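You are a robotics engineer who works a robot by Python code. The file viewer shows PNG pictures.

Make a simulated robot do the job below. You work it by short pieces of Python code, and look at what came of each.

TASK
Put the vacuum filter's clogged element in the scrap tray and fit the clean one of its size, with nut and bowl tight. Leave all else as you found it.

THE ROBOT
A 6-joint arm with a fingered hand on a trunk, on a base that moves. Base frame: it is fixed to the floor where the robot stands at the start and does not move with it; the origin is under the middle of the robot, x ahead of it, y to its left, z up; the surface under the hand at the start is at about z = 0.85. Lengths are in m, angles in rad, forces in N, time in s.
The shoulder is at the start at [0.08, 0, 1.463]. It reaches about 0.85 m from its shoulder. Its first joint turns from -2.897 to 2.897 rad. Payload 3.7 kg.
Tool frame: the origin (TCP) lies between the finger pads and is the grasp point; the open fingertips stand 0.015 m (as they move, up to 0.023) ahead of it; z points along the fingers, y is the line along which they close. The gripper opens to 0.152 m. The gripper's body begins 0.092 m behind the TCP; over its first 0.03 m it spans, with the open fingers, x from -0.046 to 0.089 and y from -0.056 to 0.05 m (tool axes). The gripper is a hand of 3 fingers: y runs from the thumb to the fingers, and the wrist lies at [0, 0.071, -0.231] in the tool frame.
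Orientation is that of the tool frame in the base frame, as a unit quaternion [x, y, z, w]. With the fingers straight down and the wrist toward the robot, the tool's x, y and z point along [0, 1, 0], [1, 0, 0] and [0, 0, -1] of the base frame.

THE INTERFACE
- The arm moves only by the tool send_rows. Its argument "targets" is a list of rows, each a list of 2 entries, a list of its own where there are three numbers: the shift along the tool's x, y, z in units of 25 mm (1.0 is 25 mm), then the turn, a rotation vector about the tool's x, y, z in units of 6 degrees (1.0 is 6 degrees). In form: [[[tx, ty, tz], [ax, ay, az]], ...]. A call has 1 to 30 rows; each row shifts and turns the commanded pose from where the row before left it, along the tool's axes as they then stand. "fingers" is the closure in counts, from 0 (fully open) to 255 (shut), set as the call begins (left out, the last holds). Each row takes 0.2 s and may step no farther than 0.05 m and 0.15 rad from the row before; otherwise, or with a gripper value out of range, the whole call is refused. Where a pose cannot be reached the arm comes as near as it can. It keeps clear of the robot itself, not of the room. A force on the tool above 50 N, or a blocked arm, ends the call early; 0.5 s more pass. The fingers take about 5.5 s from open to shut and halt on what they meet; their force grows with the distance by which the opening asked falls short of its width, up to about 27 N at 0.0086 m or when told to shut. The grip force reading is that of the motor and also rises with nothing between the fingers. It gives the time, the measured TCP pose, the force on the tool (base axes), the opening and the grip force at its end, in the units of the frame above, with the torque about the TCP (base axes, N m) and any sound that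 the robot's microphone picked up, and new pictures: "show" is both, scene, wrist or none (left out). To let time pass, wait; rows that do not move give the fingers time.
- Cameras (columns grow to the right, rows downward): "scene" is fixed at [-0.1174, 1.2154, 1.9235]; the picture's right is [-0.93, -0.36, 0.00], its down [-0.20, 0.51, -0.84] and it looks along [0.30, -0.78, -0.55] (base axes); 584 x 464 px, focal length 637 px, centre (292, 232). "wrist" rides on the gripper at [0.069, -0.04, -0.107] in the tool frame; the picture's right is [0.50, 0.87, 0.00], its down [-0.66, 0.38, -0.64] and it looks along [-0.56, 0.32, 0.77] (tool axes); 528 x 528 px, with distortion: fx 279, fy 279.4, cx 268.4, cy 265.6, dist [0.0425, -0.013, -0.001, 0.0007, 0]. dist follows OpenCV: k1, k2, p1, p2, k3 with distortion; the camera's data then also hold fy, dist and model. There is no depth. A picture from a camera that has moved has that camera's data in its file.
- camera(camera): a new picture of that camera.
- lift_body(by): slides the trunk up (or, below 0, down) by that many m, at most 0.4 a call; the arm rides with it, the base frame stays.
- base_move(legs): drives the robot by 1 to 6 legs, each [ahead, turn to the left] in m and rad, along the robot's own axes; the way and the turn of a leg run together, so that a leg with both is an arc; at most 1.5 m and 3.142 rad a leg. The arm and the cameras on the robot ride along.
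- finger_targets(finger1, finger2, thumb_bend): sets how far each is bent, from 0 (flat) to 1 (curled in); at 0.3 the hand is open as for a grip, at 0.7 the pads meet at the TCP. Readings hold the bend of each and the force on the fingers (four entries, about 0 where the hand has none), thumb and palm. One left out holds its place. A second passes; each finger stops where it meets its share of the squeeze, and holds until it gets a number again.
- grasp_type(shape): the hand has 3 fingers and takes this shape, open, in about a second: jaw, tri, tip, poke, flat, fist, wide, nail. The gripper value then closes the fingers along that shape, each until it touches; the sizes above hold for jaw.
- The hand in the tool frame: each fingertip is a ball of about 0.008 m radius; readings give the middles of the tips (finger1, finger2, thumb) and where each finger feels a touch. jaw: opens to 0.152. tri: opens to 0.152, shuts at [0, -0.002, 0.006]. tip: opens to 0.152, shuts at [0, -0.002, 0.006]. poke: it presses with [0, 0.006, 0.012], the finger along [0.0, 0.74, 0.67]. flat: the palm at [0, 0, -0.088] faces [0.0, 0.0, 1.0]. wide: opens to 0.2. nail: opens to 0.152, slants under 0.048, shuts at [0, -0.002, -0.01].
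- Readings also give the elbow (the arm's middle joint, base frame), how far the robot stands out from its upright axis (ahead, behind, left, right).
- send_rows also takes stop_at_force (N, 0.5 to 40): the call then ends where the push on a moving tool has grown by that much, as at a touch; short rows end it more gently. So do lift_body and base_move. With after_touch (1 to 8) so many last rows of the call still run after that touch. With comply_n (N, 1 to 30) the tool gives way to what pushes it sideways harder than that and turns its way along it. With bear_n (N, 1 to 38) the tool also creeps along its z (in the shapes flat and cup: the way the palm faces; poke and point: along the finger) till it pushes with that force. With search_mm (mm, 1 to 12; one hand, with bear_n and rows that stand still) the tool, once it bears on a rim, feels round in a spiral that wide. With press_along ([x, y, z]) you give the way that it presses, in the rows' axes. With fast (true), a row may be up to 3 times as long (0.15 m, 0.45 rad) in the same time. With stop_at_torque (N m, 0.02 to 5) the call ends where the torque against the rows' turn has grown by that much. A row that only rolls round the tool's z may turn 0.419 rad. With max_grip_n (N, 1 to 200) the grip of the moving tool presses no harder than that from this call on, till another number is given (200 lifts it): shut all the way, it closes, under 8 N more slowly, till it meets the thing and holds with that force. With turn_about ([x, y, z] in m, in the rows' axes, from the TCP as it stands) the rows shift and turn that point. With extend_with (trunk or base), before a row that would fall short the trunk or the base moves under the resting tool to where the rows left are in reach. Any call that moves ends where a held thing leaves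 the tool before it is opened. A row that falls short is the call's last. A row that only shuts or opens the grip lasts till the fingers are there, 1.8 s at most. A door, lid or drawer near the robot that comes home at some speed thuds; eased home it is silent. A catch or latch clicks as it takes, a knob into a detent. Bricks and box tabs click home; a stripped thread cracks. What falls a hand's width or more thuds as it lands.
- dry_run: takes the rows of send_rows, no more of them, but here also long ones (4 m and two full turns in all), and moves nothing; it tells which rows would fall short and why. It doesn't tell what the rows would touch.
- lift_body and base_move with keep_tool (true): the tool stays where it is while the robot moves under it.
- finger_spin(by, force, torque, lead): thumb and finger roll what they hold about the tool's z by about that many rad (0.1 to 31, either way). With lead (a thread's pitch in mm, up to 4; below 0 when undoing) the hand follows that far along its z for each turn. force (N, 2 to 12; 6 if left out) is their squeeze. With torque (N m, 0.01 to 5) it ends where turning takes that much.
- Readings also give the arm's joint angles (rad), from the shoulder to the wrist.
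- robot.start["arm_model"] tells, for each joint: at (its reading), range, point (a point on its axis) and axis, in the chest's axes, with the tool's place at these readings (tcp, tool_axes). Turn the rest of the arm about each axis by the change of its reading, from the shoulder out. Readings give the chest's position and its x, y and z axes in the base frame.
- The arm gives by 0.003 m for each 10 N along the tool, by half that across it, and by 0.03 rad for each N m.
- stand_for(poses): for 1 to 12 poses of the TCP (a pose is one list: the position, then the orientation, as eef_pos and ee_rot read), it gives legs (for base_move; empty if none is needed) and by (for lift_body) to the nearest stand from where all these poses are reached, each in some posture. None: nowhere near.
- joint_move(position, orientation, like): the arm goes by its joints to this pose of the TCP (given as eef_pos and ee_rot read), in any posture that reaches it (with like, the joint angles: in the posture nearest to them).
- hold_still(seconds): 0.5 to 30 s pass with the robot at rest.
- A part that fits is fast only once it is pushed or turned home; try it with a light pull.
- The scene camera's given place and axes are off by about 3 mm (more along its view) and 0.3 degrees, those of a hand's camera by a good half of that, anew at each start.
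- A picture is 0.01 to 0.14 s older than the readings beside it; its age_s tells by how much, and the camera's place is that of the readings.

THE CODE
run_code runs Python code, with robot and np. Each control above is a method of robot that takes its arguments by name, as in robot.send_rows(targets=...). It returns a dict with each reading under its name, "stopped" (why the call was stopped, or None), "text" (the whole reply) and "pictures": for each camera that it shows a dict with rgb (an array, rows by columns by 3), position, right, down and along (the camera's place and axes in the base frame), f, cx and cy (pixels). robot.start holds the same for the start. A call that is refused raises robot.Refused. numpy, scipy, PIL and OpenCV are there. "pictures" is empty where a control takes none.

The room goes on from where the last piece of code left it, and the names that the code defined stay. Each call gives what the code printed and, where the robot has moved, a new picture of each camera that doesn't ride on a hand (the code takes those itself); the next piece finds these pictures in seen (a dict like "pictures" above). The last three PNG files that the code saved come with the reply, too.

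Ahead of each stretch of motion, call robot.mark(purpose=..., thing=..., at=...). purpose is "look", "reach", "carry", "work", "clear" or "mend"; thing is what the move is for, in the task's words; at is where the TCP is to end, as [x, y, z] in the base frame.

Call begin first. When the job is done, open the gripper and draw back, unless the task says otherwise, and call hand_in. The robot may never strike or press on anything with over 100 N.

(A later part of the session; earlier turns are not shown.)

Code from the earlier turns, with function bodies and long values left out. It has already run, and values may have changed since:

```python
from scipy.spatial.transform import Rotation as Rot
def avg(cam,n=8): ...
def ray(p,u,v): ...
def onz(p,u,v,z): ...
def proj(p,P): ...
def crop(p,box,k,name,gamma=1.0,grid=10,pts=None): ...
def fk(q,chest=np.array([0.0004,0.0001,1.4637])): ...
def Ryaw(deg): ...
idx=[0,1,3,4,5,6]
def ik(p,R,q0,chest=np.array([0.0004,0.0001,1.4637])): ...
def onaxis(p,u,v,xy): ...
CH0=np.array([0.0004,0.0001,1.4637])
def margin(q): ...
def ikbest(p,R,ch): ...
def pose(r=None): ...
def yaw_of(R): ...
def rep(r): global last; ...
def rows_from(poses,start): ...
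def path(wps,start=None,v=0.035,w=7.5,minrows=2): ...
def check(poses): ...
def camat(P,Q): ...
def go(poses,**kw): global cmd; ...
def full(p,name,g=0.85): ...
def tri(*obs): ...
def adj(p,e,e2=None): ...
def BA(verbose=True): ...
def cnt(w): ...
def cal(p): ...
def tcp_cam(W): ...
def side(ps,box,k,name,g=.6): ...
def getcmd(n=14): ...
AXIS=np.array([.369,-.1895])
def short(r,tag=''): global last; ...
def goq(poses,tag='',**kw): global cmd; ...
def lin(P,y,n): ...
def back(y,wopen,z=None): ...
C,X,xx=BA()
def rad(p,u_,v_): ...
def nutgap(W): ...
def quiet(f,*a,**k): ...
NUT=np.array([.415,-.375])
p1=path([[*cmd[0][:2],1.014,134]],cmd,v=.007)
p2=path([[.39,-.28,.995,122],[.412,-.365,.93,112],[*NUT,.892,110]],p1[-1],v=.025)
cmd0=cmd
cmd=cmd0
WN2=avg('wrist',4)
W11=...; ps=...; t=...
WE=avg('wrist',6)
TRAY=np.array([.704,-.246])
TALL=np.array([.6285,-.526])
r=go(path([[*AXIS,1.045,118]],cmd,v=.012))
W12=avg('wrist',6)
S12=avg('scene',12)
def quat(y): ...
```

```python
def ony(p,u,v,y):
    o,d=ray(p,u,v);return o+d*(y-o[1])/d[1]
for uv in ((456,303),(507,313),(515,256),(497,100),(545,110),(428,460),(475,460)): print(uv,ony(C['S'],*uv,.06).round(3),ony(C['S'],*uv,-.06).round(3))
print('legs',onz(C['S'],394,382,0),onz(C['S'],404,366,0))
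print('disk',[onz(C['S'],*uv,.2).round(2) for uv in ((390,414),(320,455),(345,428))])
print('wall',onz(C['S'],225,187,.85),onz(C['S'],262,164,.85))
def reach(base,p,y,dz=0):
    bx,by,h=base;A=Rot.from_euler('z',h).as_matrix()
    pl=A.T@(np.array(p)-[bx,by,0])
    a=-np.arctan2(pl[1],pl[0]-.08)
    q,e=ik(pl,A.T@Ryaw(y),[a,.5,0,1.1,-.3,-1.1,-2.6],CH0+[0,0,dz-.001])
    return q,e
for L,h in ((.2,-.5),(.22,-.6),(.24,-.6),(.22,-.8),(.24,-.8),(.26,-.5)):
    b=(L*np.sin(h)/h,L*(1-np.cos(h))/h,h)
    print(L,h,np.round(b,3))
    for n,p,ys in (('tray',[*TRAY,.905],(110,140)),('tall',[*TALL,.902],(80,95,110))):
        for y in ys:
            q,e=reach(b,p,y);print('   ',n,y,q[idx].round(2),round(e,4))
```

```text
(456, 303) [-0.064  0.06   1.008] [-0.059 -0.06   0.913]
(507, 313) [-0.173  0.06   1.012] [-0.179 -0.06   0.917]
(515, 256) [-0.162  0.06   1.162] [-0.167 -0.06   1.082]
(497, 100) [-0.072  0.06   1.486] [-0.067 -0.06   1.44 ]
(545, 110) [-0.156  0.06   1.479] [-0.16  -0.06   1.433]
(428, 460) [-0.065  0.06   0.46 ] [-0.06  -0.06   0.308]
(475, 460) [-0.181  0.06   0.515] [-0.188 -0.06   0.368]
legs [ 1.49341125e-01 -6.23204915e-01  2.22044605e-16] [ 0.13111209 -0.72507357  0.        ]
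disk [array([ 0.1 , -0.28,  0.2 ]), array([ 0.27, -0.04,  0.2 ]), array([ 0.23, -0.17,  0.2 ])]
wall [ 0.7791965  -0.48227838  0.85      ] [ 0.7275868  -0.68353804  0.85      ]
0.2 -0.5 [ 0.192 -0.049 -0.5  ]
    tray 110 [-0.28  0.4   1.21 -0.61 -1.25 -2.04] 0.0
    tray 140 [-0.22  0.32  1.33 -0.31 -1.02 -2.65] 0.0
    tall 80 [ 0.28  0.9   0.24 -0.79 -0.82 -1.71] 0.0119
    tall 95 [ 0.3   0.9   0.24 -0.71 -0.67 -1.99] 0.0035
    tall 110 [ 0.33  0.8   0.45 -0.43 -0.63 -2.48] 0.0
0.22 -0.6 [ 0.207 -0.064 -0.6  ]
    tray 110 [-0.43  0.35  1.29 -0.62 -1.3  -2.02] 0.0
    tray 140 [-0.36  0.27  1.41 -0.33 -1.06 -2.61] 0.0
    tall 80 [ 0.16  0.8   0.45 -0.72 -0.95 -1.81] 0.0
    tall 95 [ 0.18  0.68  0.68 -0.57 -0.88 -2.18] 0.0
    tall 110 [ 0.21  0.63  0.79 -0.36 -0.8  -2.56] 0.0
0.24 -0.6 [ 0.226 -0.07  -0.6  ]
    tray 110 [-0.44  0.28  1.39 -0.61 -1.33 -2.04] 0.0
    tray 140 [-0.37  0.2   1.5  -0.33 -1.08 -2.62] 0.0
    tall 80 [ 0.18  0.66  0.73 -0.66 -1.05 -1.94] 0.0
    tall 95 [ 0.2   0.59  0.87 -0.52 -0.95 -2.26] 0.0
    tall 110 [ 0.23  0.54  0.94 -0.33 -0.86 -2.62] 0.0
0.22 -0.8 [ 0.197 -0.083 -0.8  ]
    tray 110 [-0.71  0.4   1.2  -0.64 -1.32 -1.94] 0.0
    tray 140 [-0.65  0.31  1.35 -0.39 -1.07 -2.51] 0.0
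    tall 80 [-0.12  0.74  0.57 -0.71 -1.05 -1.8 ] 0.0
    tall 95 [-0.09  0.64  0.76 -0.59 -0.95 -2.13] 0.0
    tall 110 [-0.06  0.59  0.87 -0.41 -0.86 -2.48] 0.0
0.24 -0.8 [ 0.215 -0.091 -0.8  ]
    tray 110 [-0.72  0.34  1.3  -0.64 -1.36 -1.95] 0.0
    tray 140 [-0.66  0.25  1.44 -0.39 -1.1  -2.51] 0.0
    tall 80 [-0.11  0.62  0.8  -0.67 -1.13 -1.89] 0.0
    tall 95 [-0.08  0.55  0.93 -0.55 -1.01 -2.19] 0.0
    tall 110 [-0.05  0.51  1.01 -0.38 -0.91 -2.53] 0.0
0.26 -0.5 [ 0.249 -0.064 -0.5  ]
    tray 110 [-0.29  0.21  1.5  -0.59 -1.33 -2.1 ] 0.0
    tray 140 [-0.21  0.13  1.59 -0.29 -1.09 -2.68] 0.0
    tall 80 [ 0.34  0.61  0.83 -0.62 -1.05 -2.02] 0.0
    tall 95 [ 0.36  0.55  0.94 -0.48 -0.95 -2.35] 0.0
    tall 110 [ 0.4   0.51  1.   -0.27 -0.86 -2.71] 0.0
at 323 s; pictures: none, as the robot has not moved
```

```python
L,h=.16,-.6;b=(L*np.sin(h)/h,L*(1-np.cos(h))/h,h)
for p,y,dz in (([.6,-.255,1.045],130,0),([*TRAY,1.04],130,0),([*TRAY,.9],130,-.09),([*TRAY,.97],130,-.09),([*TALL,.9],115,-.09),([*TALL,.96],115,-.09)):
    q,e=reach(b,p,y,dz);print(p,q[idx].round(2),round(e,4))
ps=path([[.6,-.255,1.04,130]],cmd,v=.03)
t=robot.dry_run(targets=rows_from(ps,cmd))['text'];print(t,len(ps))
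if t.startswith('every'):
    r=go(ps)
    r=robot.base_move(legs=[[L,h]],keep_tool=True);rep(r);print(r['text'])
    cmd=getcmd()
    W13=avg('wrist',4); full(W13,'a.png',.7)
```

```text
[0.6, -0.255, 1.045] [-0.29  0.27  1.95 -0.35 -1.61 -2.71] 0.0
[np.float64(0.704), np.float64(-0.246), 1.04] [-0.38  0.53  1.5  -0.4  -1.45 -2.56] 0.0
[np.float64(0.704), np.float64(-0.246), 0.9] [-0.38  0.49  1.37 -0.42 -1.3  -2.5 ] 0.0
[np.float64(0.704), np.float64(-0.246), 0.97] [-0.38  0.55  1.54 -0.4  -1.51 -2.59] 0.0
[np.float64(0.6285), np.float64(-0.526), 0.9] [ 0.17  0.8   0.79 -0.29 -0.95 -2.69] 0.0
[np.float64(0.6285), np.float64(-0.526), 0.96] [ 0.17  0.8   1.02 -0.25 -1.17 -2.76] 0.0
every row is in reach
fingertips at the last pose, as now bent (base frame): [[0.574, -0.26, 1.034], [0.609, -0.232, 1.034], [0.616, -0.274, 1.034]] 10
t 325.9 stop: None p [ 0.6008 -0.2551  1.0388] yaw 130.1 z [ 0.001 -0.002 -1.   ] F [0.4, 0.6, -0.1] T [-0.01, -0.04, -0.04] w 0.0348 gf 6.9
  ff [6.3, 6.7, 0.0, 0.0, 6.3, 0.0] tips [[0.0231, 0.0136, 0.0063], [-0.0222, 0.012, 0.0056], [0.0, -0.0251, 0.0061]] q [0.4, 0.731, 0.0, 1.115, -0.316, -1.218, -2.658] chest [-0.0003, -0.0009, 1.4628]
   {'touch': [[0.0169, 0.0121, 0.0061], [-0.0167, 0.0089, 0.0063], [0.0007, -0.0189, 0.0061]], "joints allow a turn about the tool's z of": [1.047, -0.175]}
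t 331.9 stop: None p [ 0.5958 -0.2536  1.0395] yaw 130.0 z [-0.002 -0.005 -1.   ] F [-1.0, 0.4, 0.2] T [-0.01, -0.01, -0.01] w 0.0353 gf 6.7
  ff [6.3, 6.3, 0.0, 0.1, 6.4, 0.1] tips [[0.0231, 0.0136, 0.0063], [-0.0222, 0.012, 0.0056], [0.0, -0.0251, 0.0061]] q [-0.291, 0.269, 0.0, 1.936, -0.354, -1.587, -2.698] chest [0.145, -0.0448, 1.4626]
   {'touch': [[0.0164, 0.0107, 0.0052], [-0.0175, 0.0085, 0.0064], [0.001, -0.019, 0.0057]]}
time: 331.9
eef_pos: [0.5958, -0.2536, 1.0395]
ee_rot: [-0.342, 0.94, -0.002, -0.002]
contact_force: [-1.0, 0.4, 0.2]
ft_torque: [-0.01, -0.01, -0.01]
gripper_width: 0.0353
grasp_force: 6.7
shape: tip
bend: [0.61, 0.61, 0.61]
finger forces: [6.3, 6.3, 0.0, 0.1, 6.4, 0.1]
fingertips: [[0.0231, 0.0136, 0.0063], [-0.0222, 0.012, 0.0056], [0.0, -0.0251, 0.0061]]
touch: [[0.0164, 0.0107, 0.0052], [-0.0175, 0.0085, 0.0064], [0.001, -0.019, 0.0057]]
joint angles: [-0.291, 0.269, 0.0, 1.936, -0.354, -1.587, -2.698]
elbow: [0.332, -0.1252, 1.1415]
trunk travel left (down, up): [-0.823, 0.017]
robot x, y, heading: [0.1469, -0.0437, -0.601]
stands out: [0.559, 0.268, 0.304, 0.304]
chest position: [0.145, -0.0448, 1.4626]
chest axes: [[0.8259, -0.5638, 0.0], [0.5638, 0.8259, 0.0], [0.0, 0.0, 1.0]]
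cmd 14 [ 0.5966 -0.2532  1.0394] [-0.0023 -0.0039 -1.    ] 129.99 rms 0.00027 tips [[0.0229, 0.0129, 0.0061], [-0.0219, 0.012, 0.006], [0.0, -0.0249, 0.0062]]
at 332 s; pictures: scene, a.png
```

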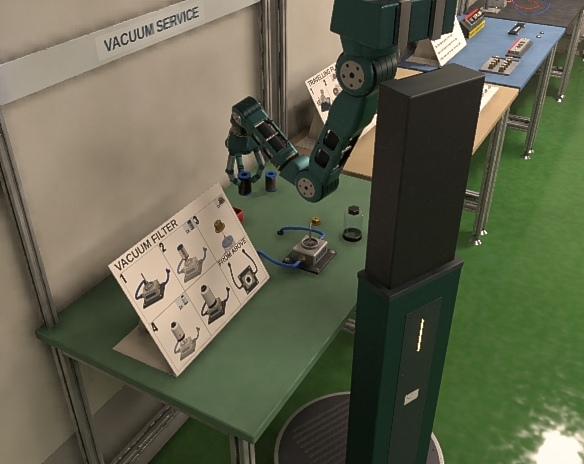

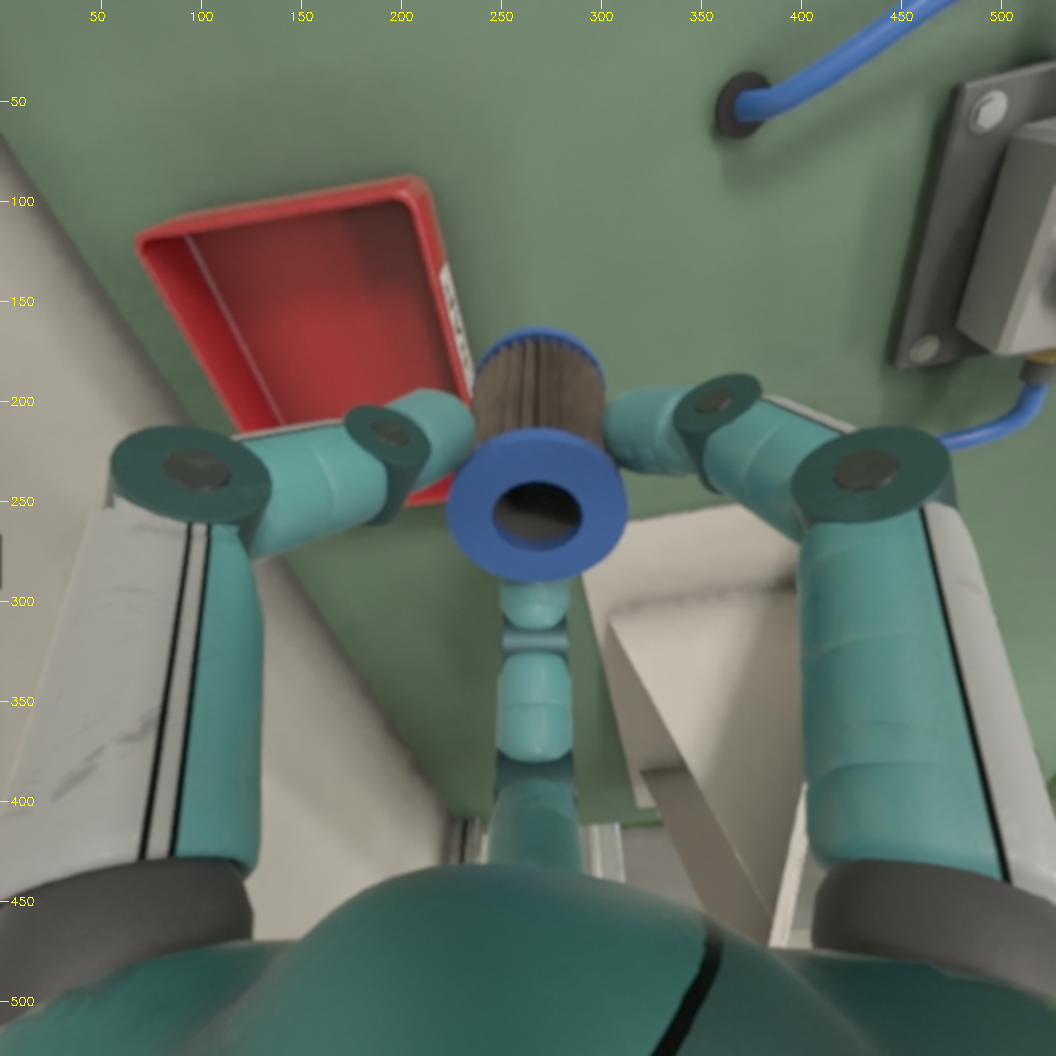

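```python
c=cal(W13)
print('gromA',onz(c,371,52,.853),X['gromA'],'screwB',onz(c,494,55.5,.862),X['screwB'])
a_,b_=onz(c,209,91,.889),onz(c,67,119,.889);print(a_,b_)
assert np.linalg.norm(a_[:2]-[.631,-.305])<.015 and np.linalg.norm(b_[:2]-[.749,-.328])<.015
r=go(path([[*TRAY,1.008,130]],cmd,v=.03))
r=robot.lift_body(by=-.09);rep(r);cmd=getcmd()
r=goq(lin([*TRAY,.898],130,8),'down',stop_at_force=2.5)
W14=avg('wrist',4); full(W14,'a.png',.7)
```

```text
gromA [ 0.49696916 -0.28210864  0.853     ] [ 0.49672643 -0.28351426  0.85368683] screwB [ 0.40801475 -0.24622278  0.862     ] [ 0.40898561 -0.24742585  0.86203739]
[ 0.62739492 -0.30719893  0.889     ] [ 0.74669539 -0.32870579  0.889     ]
t 333.6 stop: None p [ 0.7048 -0.2453  1.0084] yaw 130.0 z [ 0.003 -0.001 -1.   ] F [0.3, -0.7, -0.1] T [0.05, -0.04, 0.04] w 0.0357 gf 7.2
  ff [6.3, 6.9, 0.0, 0.0, 7.1, 0.0] tips [[0.0225, 0.013, 0.0048], [-0.0222, 0.012, 0.0056], [0.0, -0.0251, 0.0061]] q [-0.377, 0.517, 0.0, 1.395, -0.412, -1.342, -2.515] chest [0.1451, -0.0447, 1.4626]
   {'touch': [[0.0184, 0.0116, 0.0062], [-0.0169, 0.009, 0.0055], [0.0009, -0.0196, 0.0067]], "joints allow a turn about the tool's z of": [1.571, -0.349]}
t 335.3 stop: None p [ 0.7038 -0.2457  0.9187] yaw 130.0 z [ 0.004  0.001 -1.   ] F [0.5, 0.0, -1.0] T [0.0, -0.04, 0.03] w 0.0357 gf 7.3
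  ff [6.0, 6.7, 0.0, 0.0, 7.0, 0.0] tips [[0.0235, 0.0125, 0.0064], [-0.0222, 0.012, 0.0056], [0.0, -0.0251, 0.0061]] q [-0.377, 0.517, 0.0, 1.396, -0.41, -1.342, -2.515] chest [0.1458, -0.0444, 1.3738]
   {'touch': [[0.0172, 0.0108, 0.0062], [-0.0175, 0.009, 0.0061], [0.0007, -0.0196, 0.0064]]}
cmd 14 [ 0.7042 -0.2455  0.9175] [-2.e-04  3.e-04 -1.e+00] 130.01 rms 0.00026 tips [[0.023, 0.013, 0.0059], [-0.022, 0.012, 0.0059], [0.0001, -0.025, 0.0061]]
down t 337.3 stopped in row 8: the force on the tool changed by as much as was asked; the commanded pose now lies on the row's line, as far along as the tool got [ 0.7031 -0.2464  0.9056] yaw 130.0 F [0.2, 0.5, -0.2] T [-0.01, 0.01, 0.05] w 0.0359 ff [7.4, 8.0, 8.6] {}
cmd 14 [ 0.7036 -0.2459  0.9046] [ 2.e-04  1.e-04 -1.e+00] 130.03 rms 0.00027 tips [[0.023, 0.013, 0.005], [-0.0221, 0.012, 0.006], [-0.0001, -0.024, 0.006]]
at 337 s; pictures: scene, a.png
```

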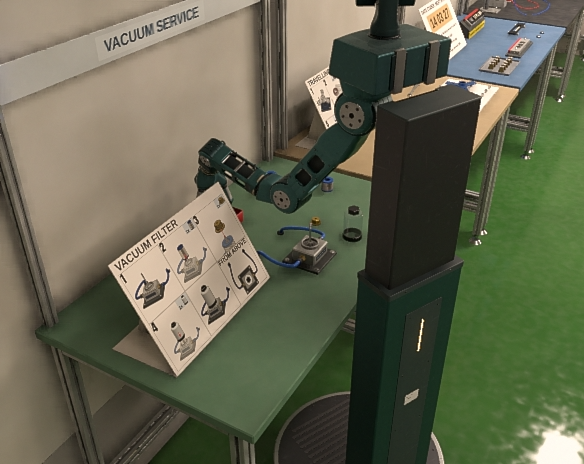

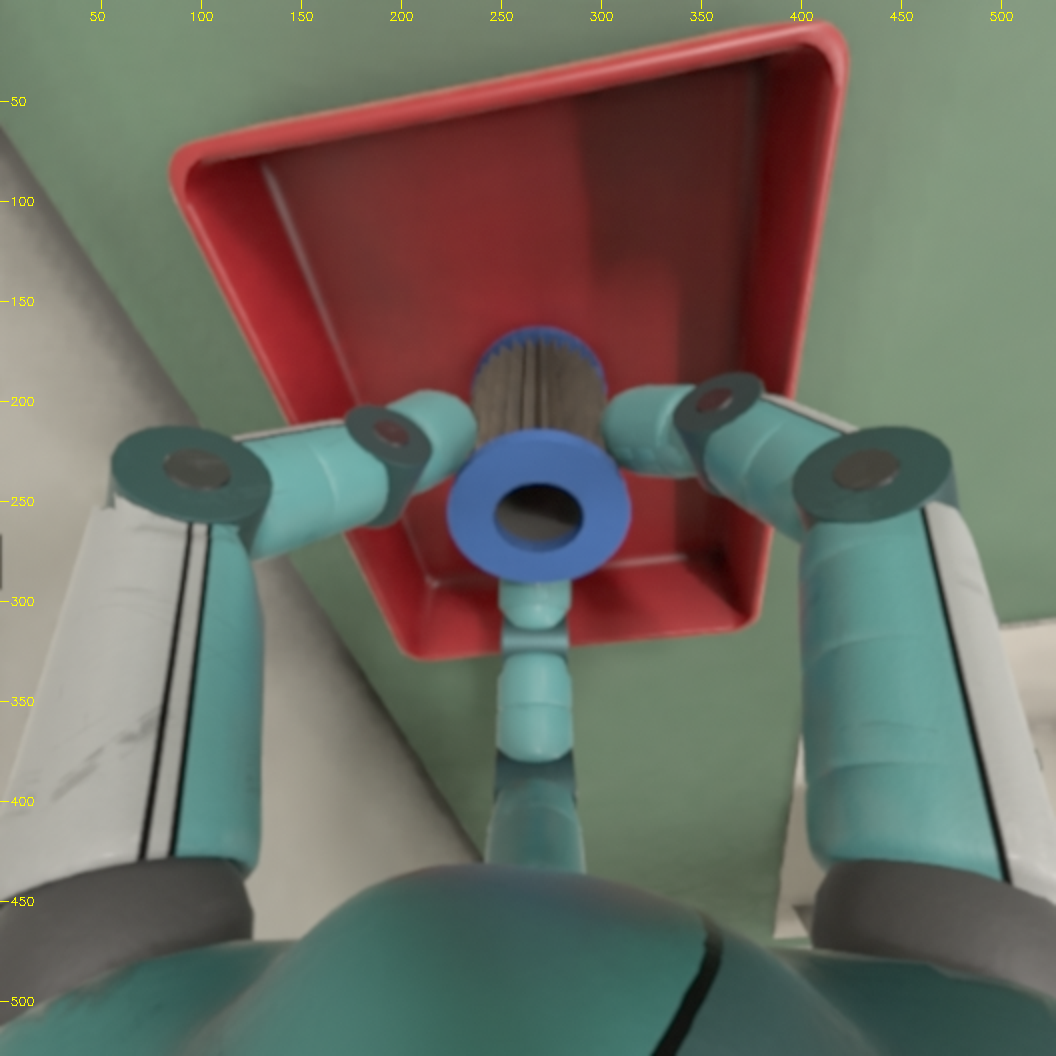

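```python
robot.mark(purpose='clear',thing='clogged element',at=[*TRAY,.94])
goq([cmd],'open',fingers=cnt(.058))
W15=avg('wrist',3)
robot.mark(purpose='reach',thing='clean element',at=[*TALL,.902])
ps=path([[*cmd[0][:2],.938,130],[.67,-.38,.955,122],[*TALL,.936,114]],cmd,v=.025)
t=robot.dry_run(targets=rows_from(ps+[(np.array([*TALL,.898]),Ryaw(114))],cmd))['text'];print(t,len(ps))
if t.startswith('every'):
    r=go(ps)
    W16=avg('wrist',6); side([W11,W15,W16],(205,130,330,310),4,'a.png',.7)
```

```text
open t 338.7 None [ 0.703  -0.2463  0.9054] yaw 130.0 F [-0.4, -0.09, 0.3] T [0.01, -0.02, 0.02] w 0.0573 ff [0.1, 0.1, 0.1] {}
every row is in reach
fingertips at the last pose, as now bent (base frame): [[0.591, -0.522, 0.892], [0.65, -0.496, 0.892], [0.643, -0.56, 0.892]] 15
t 342.2 stop: None p [ 0.6268 -0.5271  0.9361] yaw 113.8 z [-0.001  0.004 -1.   ] F [-0.4, 0.4, 0.1] T [0.0, -0.01, 0.01] w 0.0575 gf 0.0
  ff [0.1, 0.0, 0.0, 0.0, 0.0, 0.0] tips [[0.0317, 0.0194, 0.0065], [-0.0329, 0.019, 0.0051], [0.0003, -0.0372, 0.006]] q [0.168, 0.82, 0.0, 0.89, -0.281, -1.072, -2.7] chest [0.1459, -0.0447, 1.3738]
   {"joints allow a turn about the tool's z of": [0.698, -0.175]}
at 342 s; pictures: scene, a.png
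```

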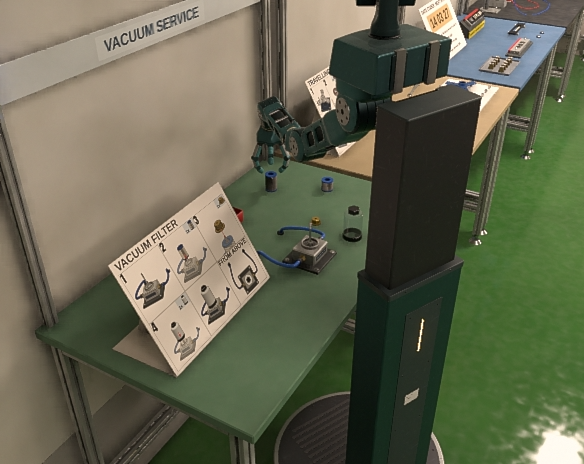

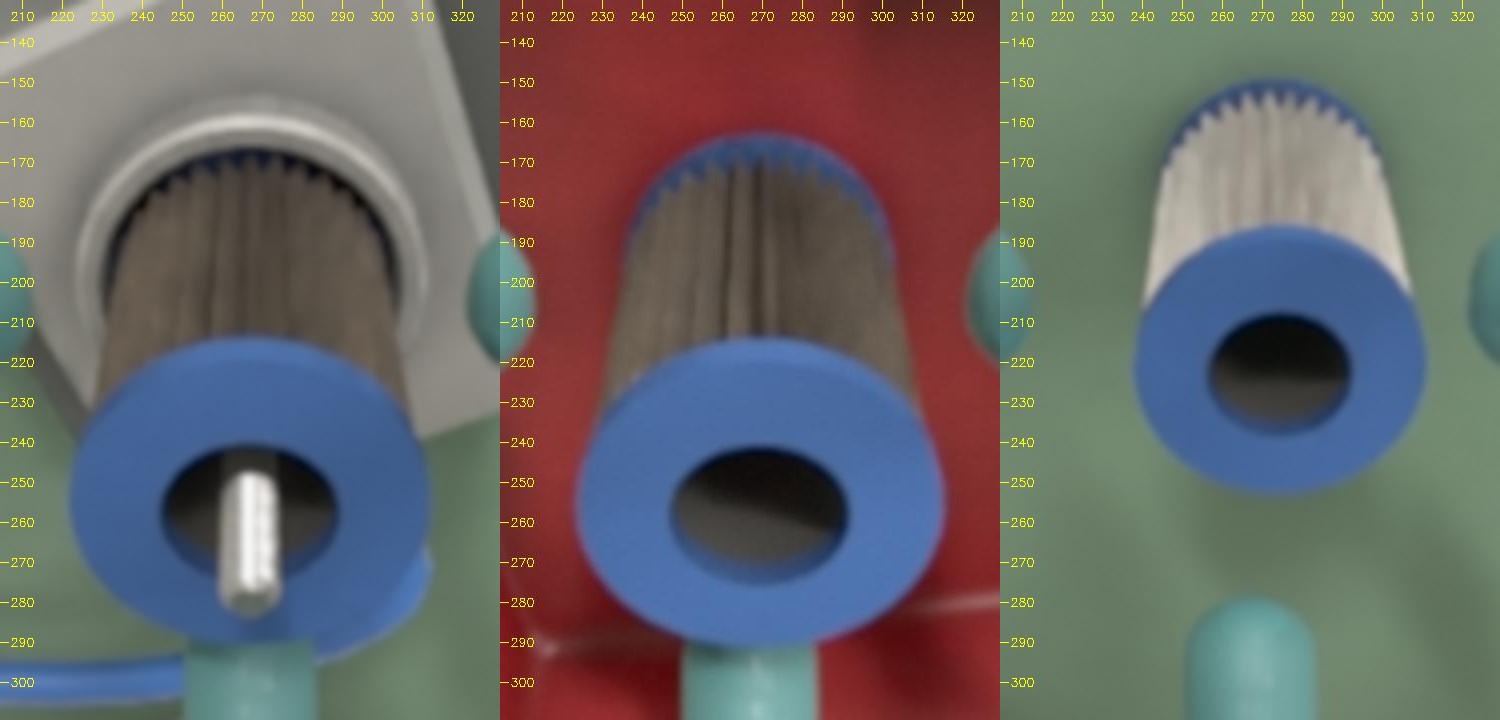

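```python
a=onz(cal(W11),267,257.7,.958);print(a,tcp_cam(W11)[0])
off=a[:2]-AXIS
bb=onz(cal(W16),274.4,223,.910);print(bb,bb[:2]-off,tcp_cam(W16)[0])
for W,z,e in ((W11,.958,((221.7,255),(312.3,255),(244.7,257.7),(289.3,257.7))),(W16,.91,((238,221),(311,221),(256.3,223),(292.5,223)))):
    P=[onz(cal(W),*uv,z) for uv in e];print('OD',np.linalg.norm(P[0]-P[1]),'ID',np.linalg.norm(P[2]-P[3]))
TALL=bb[:2]-off
tgt=TALL+np.array([.0008,.0005])
r=go(path([[*tgt,.922,114],[*tgt,.901,114]],cmd,v=.01))
W17=avg('wrist',6); side([W11,W17],(185,130,350,310),4,'a.png',.7)
```

```text
[ 0.36975137 -0.18958351  0.958     ] [ 0.36831511 -0.18891718  0.95000356]
[ 0.62817124 -0.52131062  0.91      ] [ 0.62741987 -0.5212271 ] [ 0.62783118 -0.52600501  0.9378274 ]
OD 0.0406538264465585 ID 0.020188270941385214
OD 0.04056040922018691 ID 0.020232205798803173
t 343.6 stop: None p [ 0.6286 -0.5209  0.902 ] yaw 113.8 z [-0.002  0.002 -1.   ] F [0.3, 0.2, 0.5] T [0.03, 0.0, 0.01] w 0.0575 gf 0.0
  ff [0.1, 0.0, 0.1, 0.1, 0.0, 0.0] tips [[0.0317, 0.0194, 0.0065], [-0.0329, 0.019, 0.0051], [0.0003, -0.0372, 0.006]] q [0.157, 0.805, 0.0, 0.789, -0.309, -0.962, -2.648] chest [0.1458, -0.0446, 1.3738]
   {"joints allow a turn about the tool's z of": [0.524, -0.175]}
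at 344 s; pictures: scene, a.png
```

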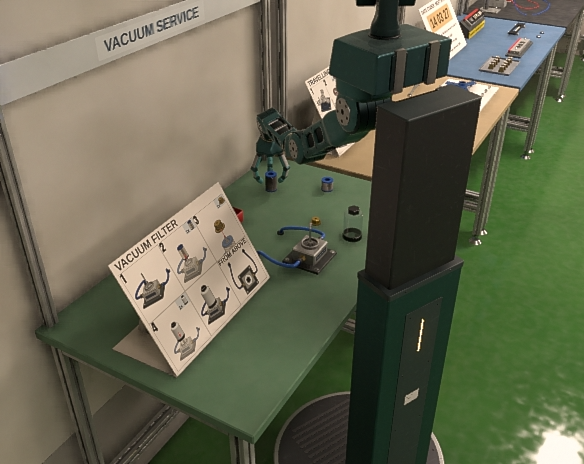

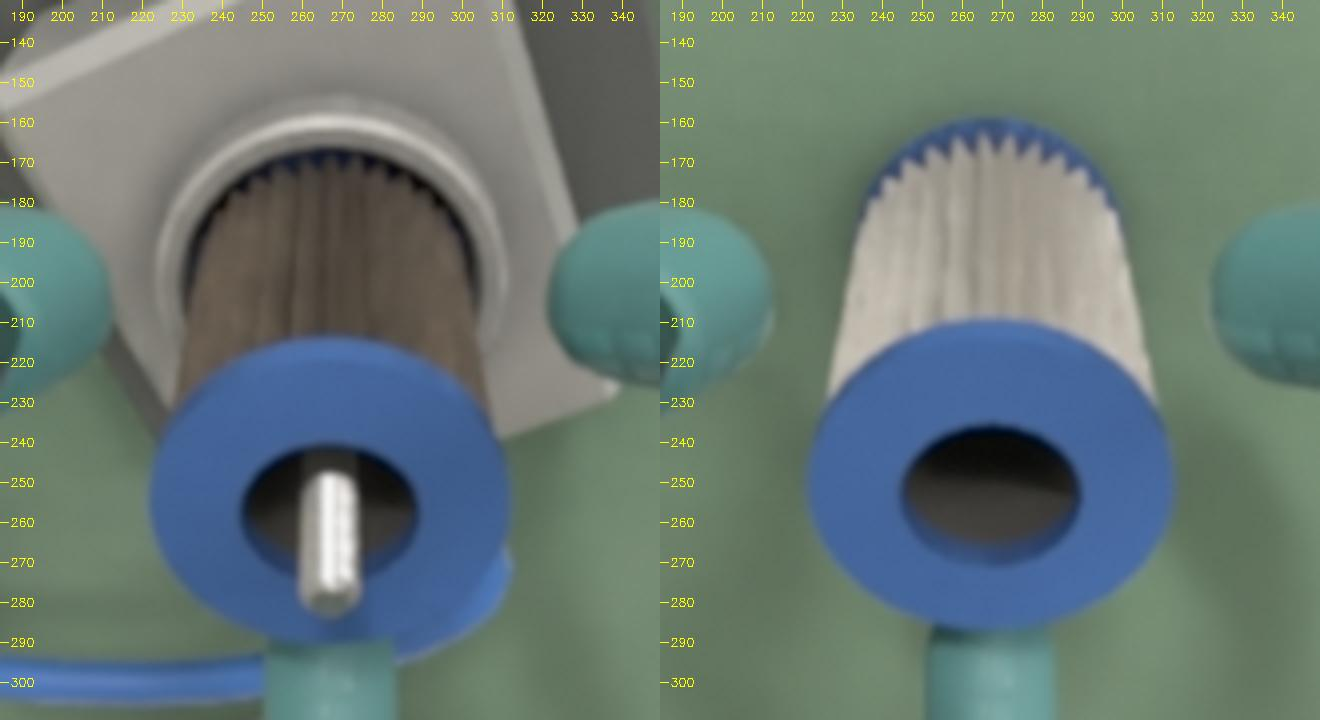

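```python
tgt=tgt+[-.0015,-.002]
tg=(np.array([*tgt,.901]),Ryaw(114))
r=go([tg]*6,fingers=255,max_grip_n=12)
W18=avg('wrist',4)
assert .03<r['gripper_width']<.04 and min(r['finger forces'][i] for i in (0,1,4))>2
robot.mark(purpose='carry',thing='clean element',at=[*AXIS,.951])
r=robot.lift_body(by=.09);rep(r);cmd=getcmd()
W19=avg('wrist',4); side([WE,W18,W19],(205,130,330,310),4,'a.png',.7)
```

```text
t 345.3 stop: None p [ 0.6254 -0.5219  0.9021] yaw 113.8 z [-0.002  0.002 -1.   ] F [-0.4, 0.0, 0.6] T [0.0, 0.01, 0.0] w 0.0372 gf 8.6
  ff [9.3, 10.2, 0.0, 0.1, 9.5, 0.0] tips [[0.0242, 0.0137, 0.0047], [-0.0207, 0.0124, 0.0066], [0.0004, -0.0255, 0.0056]] q [0.162, 0.805, 0.0, 0.787, -0.305, -0.958, -2.655] chest [0.1458, -0.0446, 1.3738]
   {'mean force': [-0.12, -0.28, 0.13], 'touch': [[0.0174, 0.0117, 0.0059], [-0.0161, 0.0089, 0.0057], [0.0017, -0.019, 0.005]], "joints allow a turn about the tool's z of": [0.524, -0.175]}
t 347.0 stop: None p [ 0.6264 -0.5226  0.9909] yaw 113.8 z [-0.002 -0.    -1.   ] F [-0.3, -0.6, 0.5] T [-0.02, -0.01, -0.02] w 0.0372 gf 8.2
  ff [7.6, 7.9, 0.0, 0.0, 7.4, 0.0] tips [[0.0242, 0.0137, 0.0047], [-0.0207, 0.0124, 0.0066], [0.0004, -0.0255, 0.0056]] q [0.162, 0.806, 0.0, 0.789, -0.307, -0.96, -2.655] chest [0.1471, -0.0456, 1.4625]
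   {'touch': [[0.0178, 0.0119, 0.0048], [-0.0158, 0.0097, 0.0055], [0.0006, -0.0192, 0.0058]]}
cmd 14 [ 0.6263 -0.5222  0.9921] [-1.e-04  1.e-04 -1.e+00] 113.98 rms 0.00029 tips [[0.024, 0.0141, 0.005], [-0.0211, 0.012, 0.006], [0.0, -0.0249, 0.005]]
at 347 s; pictures: scene, a.png
```

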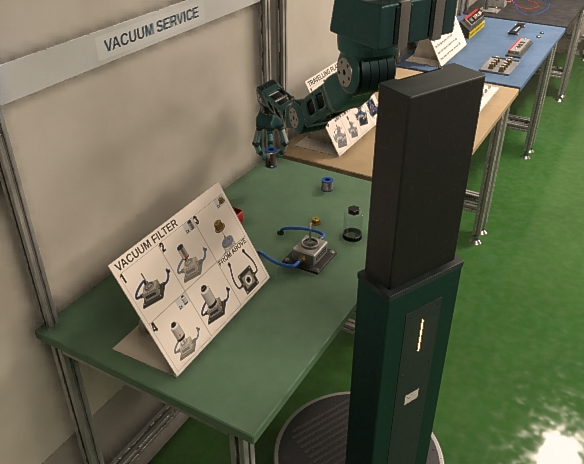

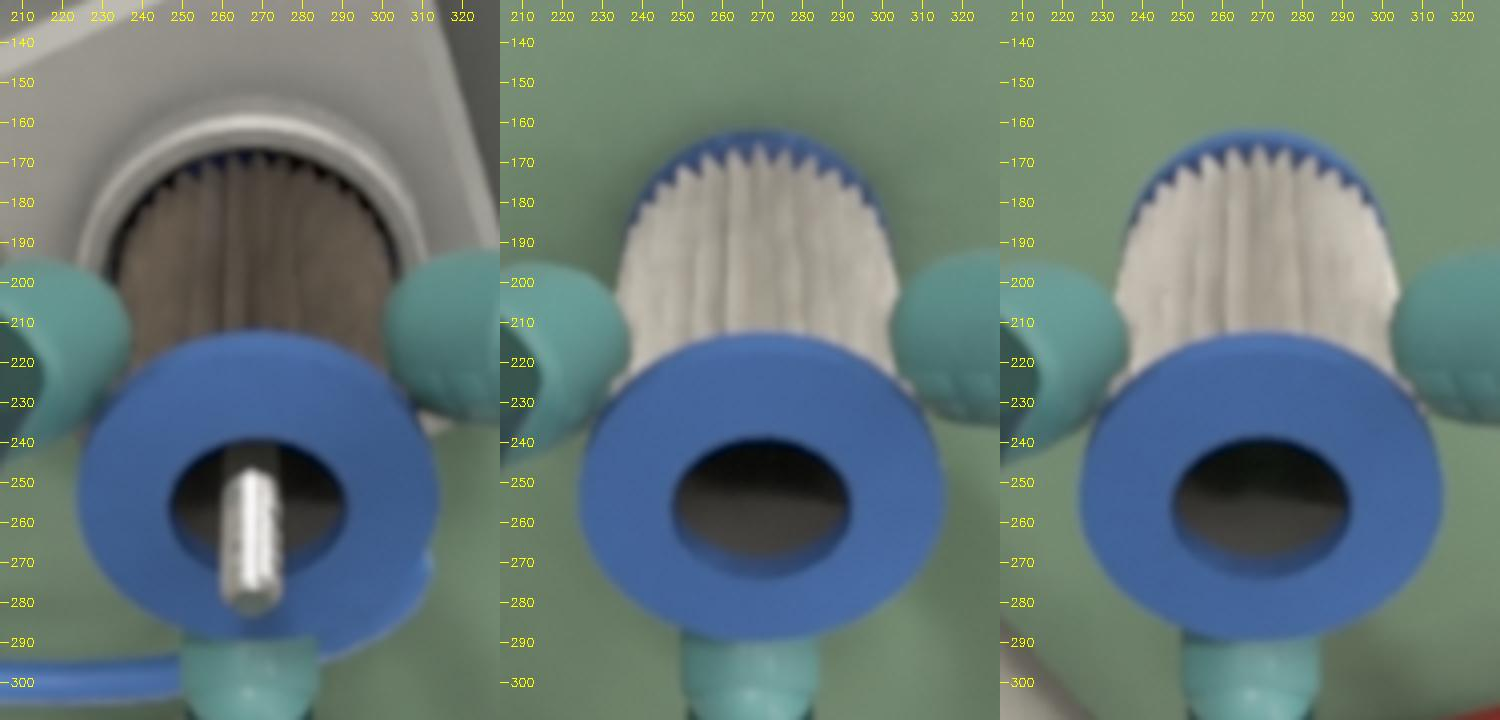

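```python
ps=path([[.50,-.36,1.035,116]],cmd,v=.03)
t=robot.dry_run(targets=rows_from(ps,cmd))['text'];print(t,len(ps))
for f in (0,.25,.5,.75,1):
    hh=-.6*f-1e-6;q,e=reach((.16*f*np.sin(hh)/hh,.16*f*(1-np.cos(hh))/hh,hh),[.5,-.36,1.035],116);print(q[idx].round(2),round(e,4));assert e<1e-3
if t.startswith('every'):
    r=go(ps)
    r=robot.base_move(legs=[[-.16,.6]],keep_tool=True);rep(r);print(r['robot x, y, heading'])
    cmd=getcmd()
    if not r['stopped']:
        r=go(path([[*AXIS,1.045,118]],cmd,v=.03))
        W20=avg('wrist',6); side([W12,W20],(180,50,355,300),4,'a.png',.7)
```

```text
every row is in reach
fingertips at the last pose, as now bent (base frame): [[0.472, -0.358, 1.03], [0.514, -0.34, 1.029], [0.511, -0.382, 1.03]] 9
[ 0.65  0.64  1.28 -0.3  -1.29 -2.69] 0.0
[ 0.53  0.51  1.51 -0.28 -1.38 -2.74] 0.0
[ 0.39  0.4   1.71 -0.27 -1.46 -2.78] 0.0
[ 0.25  0.29  1.89 -0.27 -1.52 -2.8 ] 0.0
[ 0.08  0.18  2.05 -0.27 -1.58 -2.8 ] 0.0
t 349.3 stop: None p [ 0.4988 -0.3609  1.0335] yaw 115.7 z [ 0.    -0.002 -1.   ] F [0.7, 0.5, -0.5] T [-0.05, 0.0, -0.02] w 0.0368 gf 8.1
  ff [7.4, 7.1, 0.0, 0.0, 7.5, 0.0] tips [[0.0242, 0.0137, 0.0047], [-0.0207, 0.0124, 0.0066], [0.0008, -0.0243, 0.006]] q [0.082, 0.188, 0.0, 2.032, -0.279, -1.569, -2.794] chest [0.147, -0.0454, 1.4624]
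   {'touch': [[0.0184, 0.0121, 0.0054], [-0.016, 0.009, 0.0065], [0.0007, -0.0197, 0.0062]], "joints allow a turn about the tool's z of": [1.047, -0.175]}
t 354.9 stop: None p [ 0.4994 -0.3598  1.0348] yaw 116.1 z [ 0.  0. -1.] F [0.2, -0.1, 0.6] T [0.02, 0.01, -0.01] w 0.0368 gf 8.5
  ff [7.5, 7.1, 0.1, 0.0, 7.5, 0.0] tips [[0.0242, 0.0137, 0.0047], [-0.0207, 0.0124, 0.0066], [0.0008, -0.0243, 0.006]] q [0.653, 0.651, 0.0, 1.255, -0.307, -1.274, -2.681] chest [-0.0058, 0.0012, 1.4616]
   {'touch': [[0.0175, 0.0117, 0.0053], [-0.0162, 0.0095, 0.0058], [0.0013, -0.019, 0.0066]]}
[-0.0088, 0.0024, 0.004]
cmd 14 [ 0.4991 -0.3596  1.0343] [ 2.e-04 -7.e-04 -1.e+00] 116.09 rms 0.00026 tips [[0.0239, 0.0139, 0.0049], [-0.0211, 0.0121, 0.0061], [-0.0001, -0.0251, 0.0061]]
t 357.2 stop: None p [ 0.3682 -0.1896  1.0444] yaw 118.1 z [ 0.005 -0.005 -1.   ] F [0.3, 0.5, -0.2] T [0.03, 0.01, -0.02] w 0.0358 gf 8.3
  ff [7.2, 8.0, 0.0, 0.1, 7.2, 0.0] tips [[0.0242, 0.0137, 0.0047], [-0.0207, 0.0124, 0.0066], [0.0008, -0.0243, 0.006]] q [0.463, 0.106, 0.0, 2.19, -0.387, -1.686, -2.686] chest [-0.0052, 0.0013, 1.4617]
   {'touch': [[0.0181, 0.0121, 0.0048], [-0.0153, 0.009, 0.0057], [0.0007, -0.0194, 0.0062]], "joints allow a turn about the tool's z of": [0.698, -0.349]}
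at 357 s; pictures: scene, a.png
```

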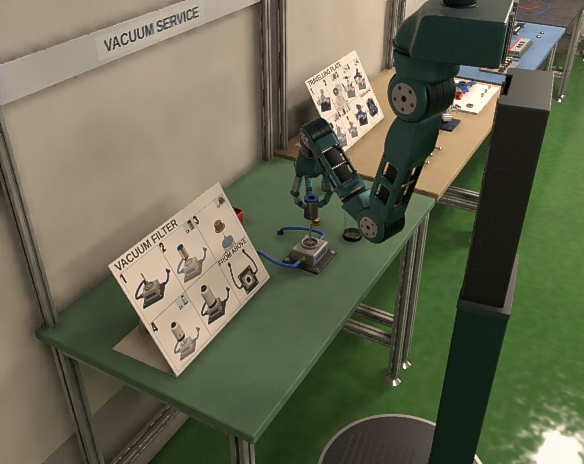

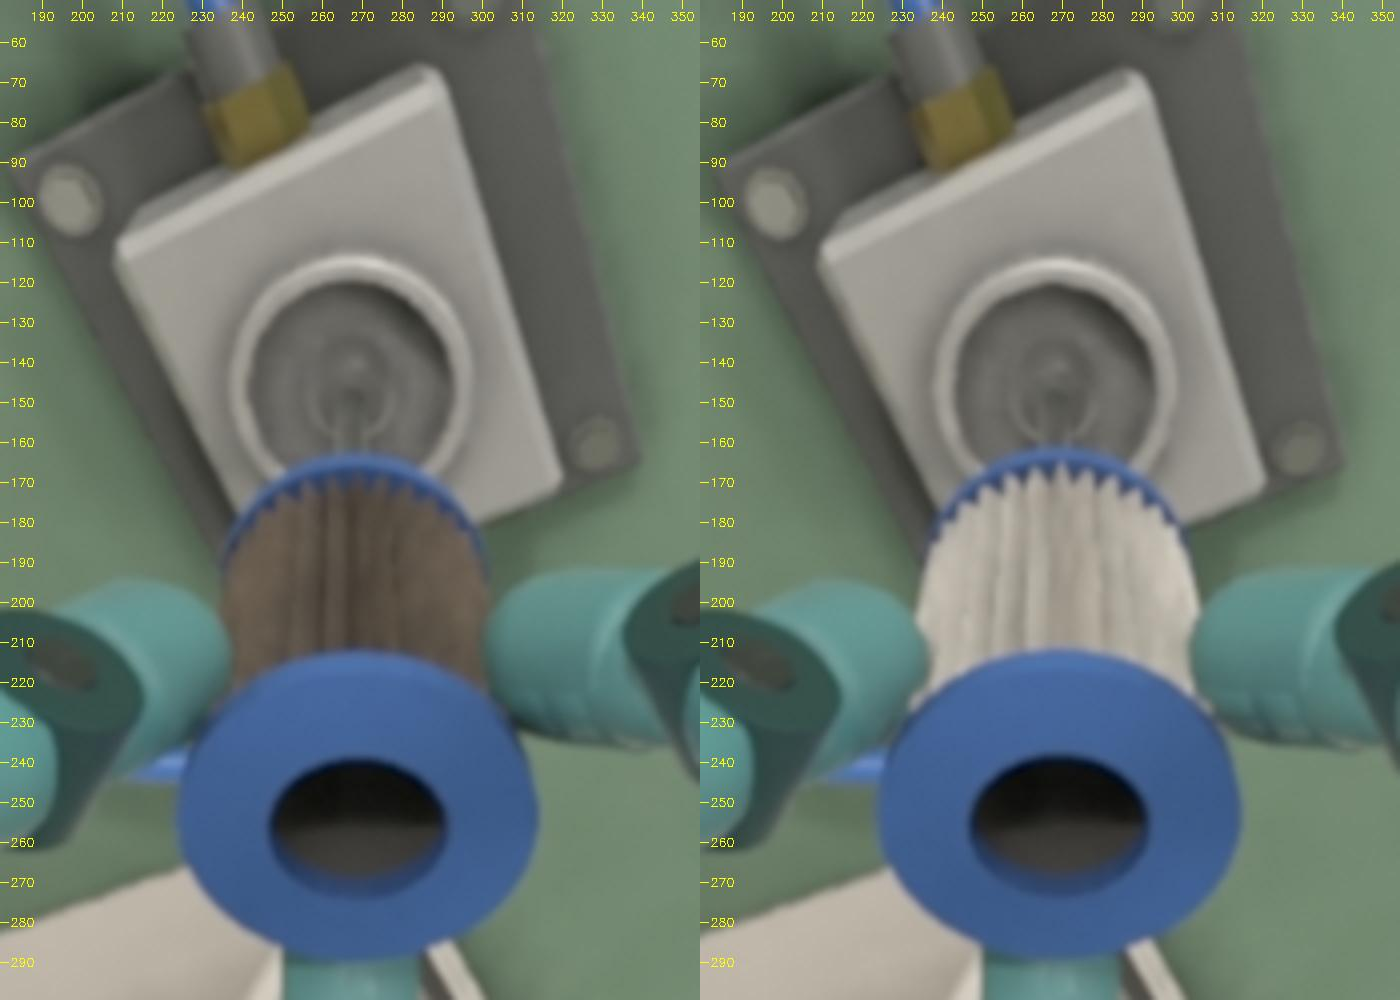

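```python
E=np.array([.3698,-.1888])
r=go(path([[*E,1.03,118],[*E,.968,118]],cmd,v=.012))
W21=avg('wrist',6); side([W11,W21],(210,130,325,300),6,'a.png',.7)
```

```text
t 359.5 stop: None p [ 0.3715 -0.1881  0.9682] yaw 118.0 z [ 0.    -0.002 -1.   ] F [0.1, 0.1, -0.7] T [0.02, 0.0, -0.02] w 0.0357 gf 8.1
  ff [7.0, 7.8, 0.1, 0.0, 6.9, 0.0] tips [[0.0244, 0.0133, 0.0063], [-0.0207, 0.0124, 0.0066], [0.0008, -0.0243, 0.006]] q [0.456, 0.012, 0.0, 1.986, -0.394, -1.414, -2.567] chest [-0.005, 0.0011, 1.4617]
   {'touch': [[0.0186, 0.0117, 0.0052], [-0.017, 0.0093, 0.0061], [0.0018, -0.019, 0.0058]], "joints allow a turn about the tool's z of": [1.047, -0.349]}
at 359 s; pictures: scene, a.png
```

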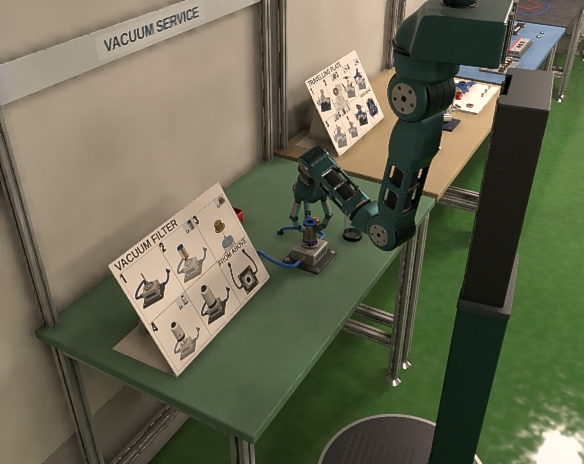

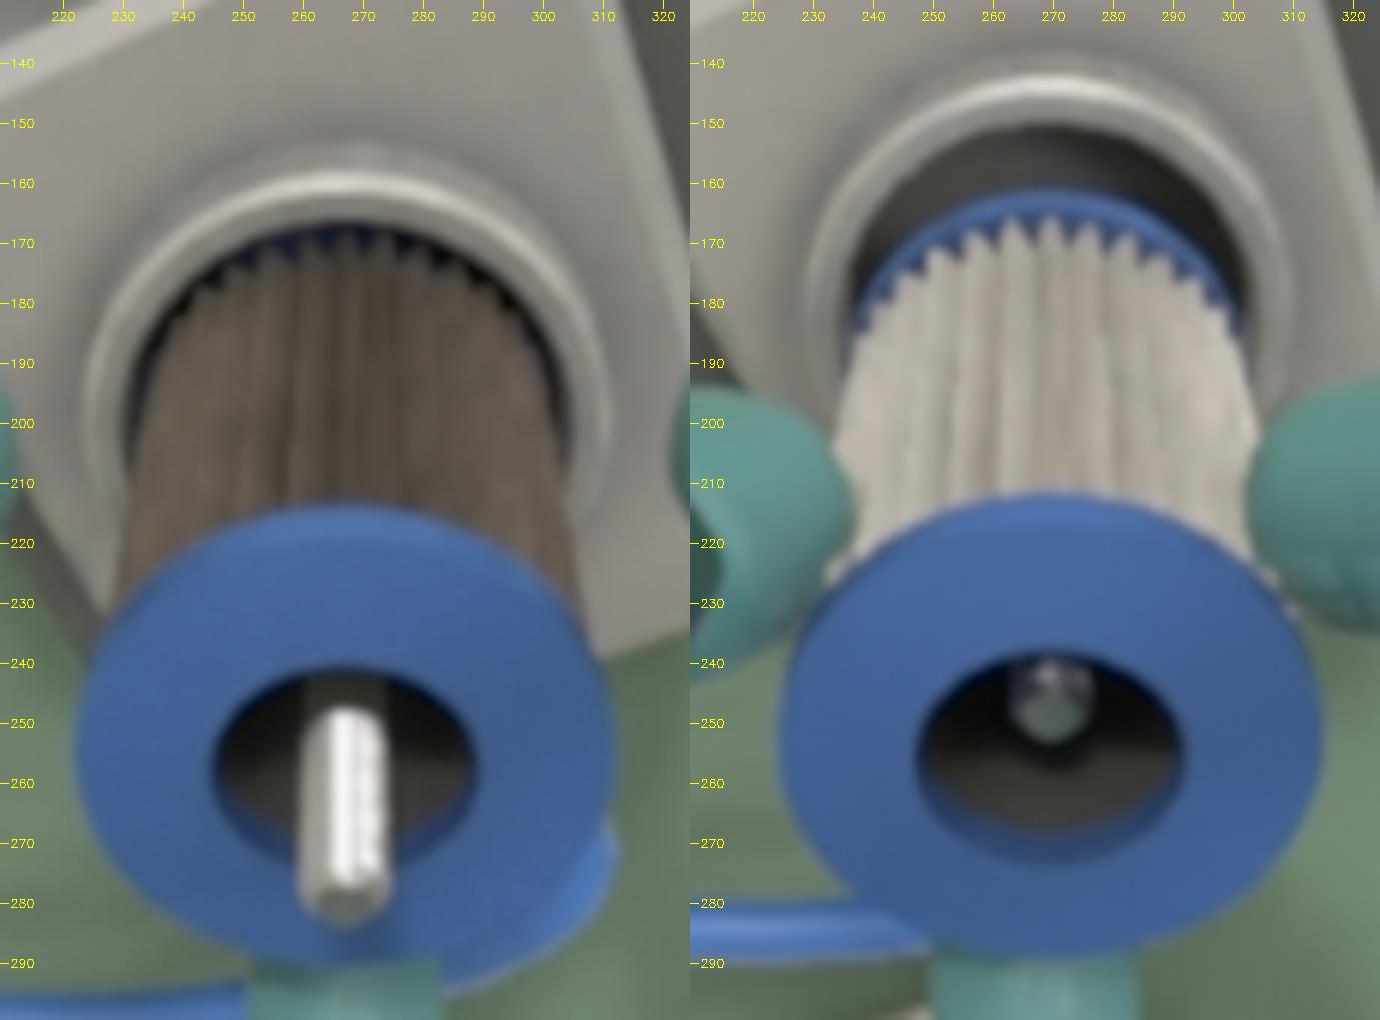

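```python
c=cal(W21);print(onz(c,269.5,150,.906),onz(c,269.5,160.7,tcp_cam(W21)[0][2]-.052))
r=goq(lin([*E,.944],118,12),'down',stop_at_force=6)
W22=avg('wrist',6); side([WE,W22],(210,130,325,300),6,'a.png',.7)
```

```text
[ 0.35811474 -0.20797228  0.906     ] [ 0.35926538 -0.20613728  0.91716515]
down t 362.5 stopped in row 12: the force on the tool changed by as much as was asked; the commanded pose now lies on the row's line, as far along as the tool got [ 0.3691 -0.1892  0.9493] yaw 118.0 F [0.5, 0.4, 0.6] T [-0.02, 0.0, 0.0] w 0.0364 ff [10.8, 11.1, 10.6] {}
cmd 14 [ 0.3699 -0.1889  0.9485] [ 4.e-04  2.e-04 -1.e+00] 118.0 rms 0.0003 tips [[0.023, 0.013, 0.0049], [-0.0211, 0.012, 0.006], [0.0001, -0.0249, 0.0059]]
at 363 s; pictures: scene, a.png
```

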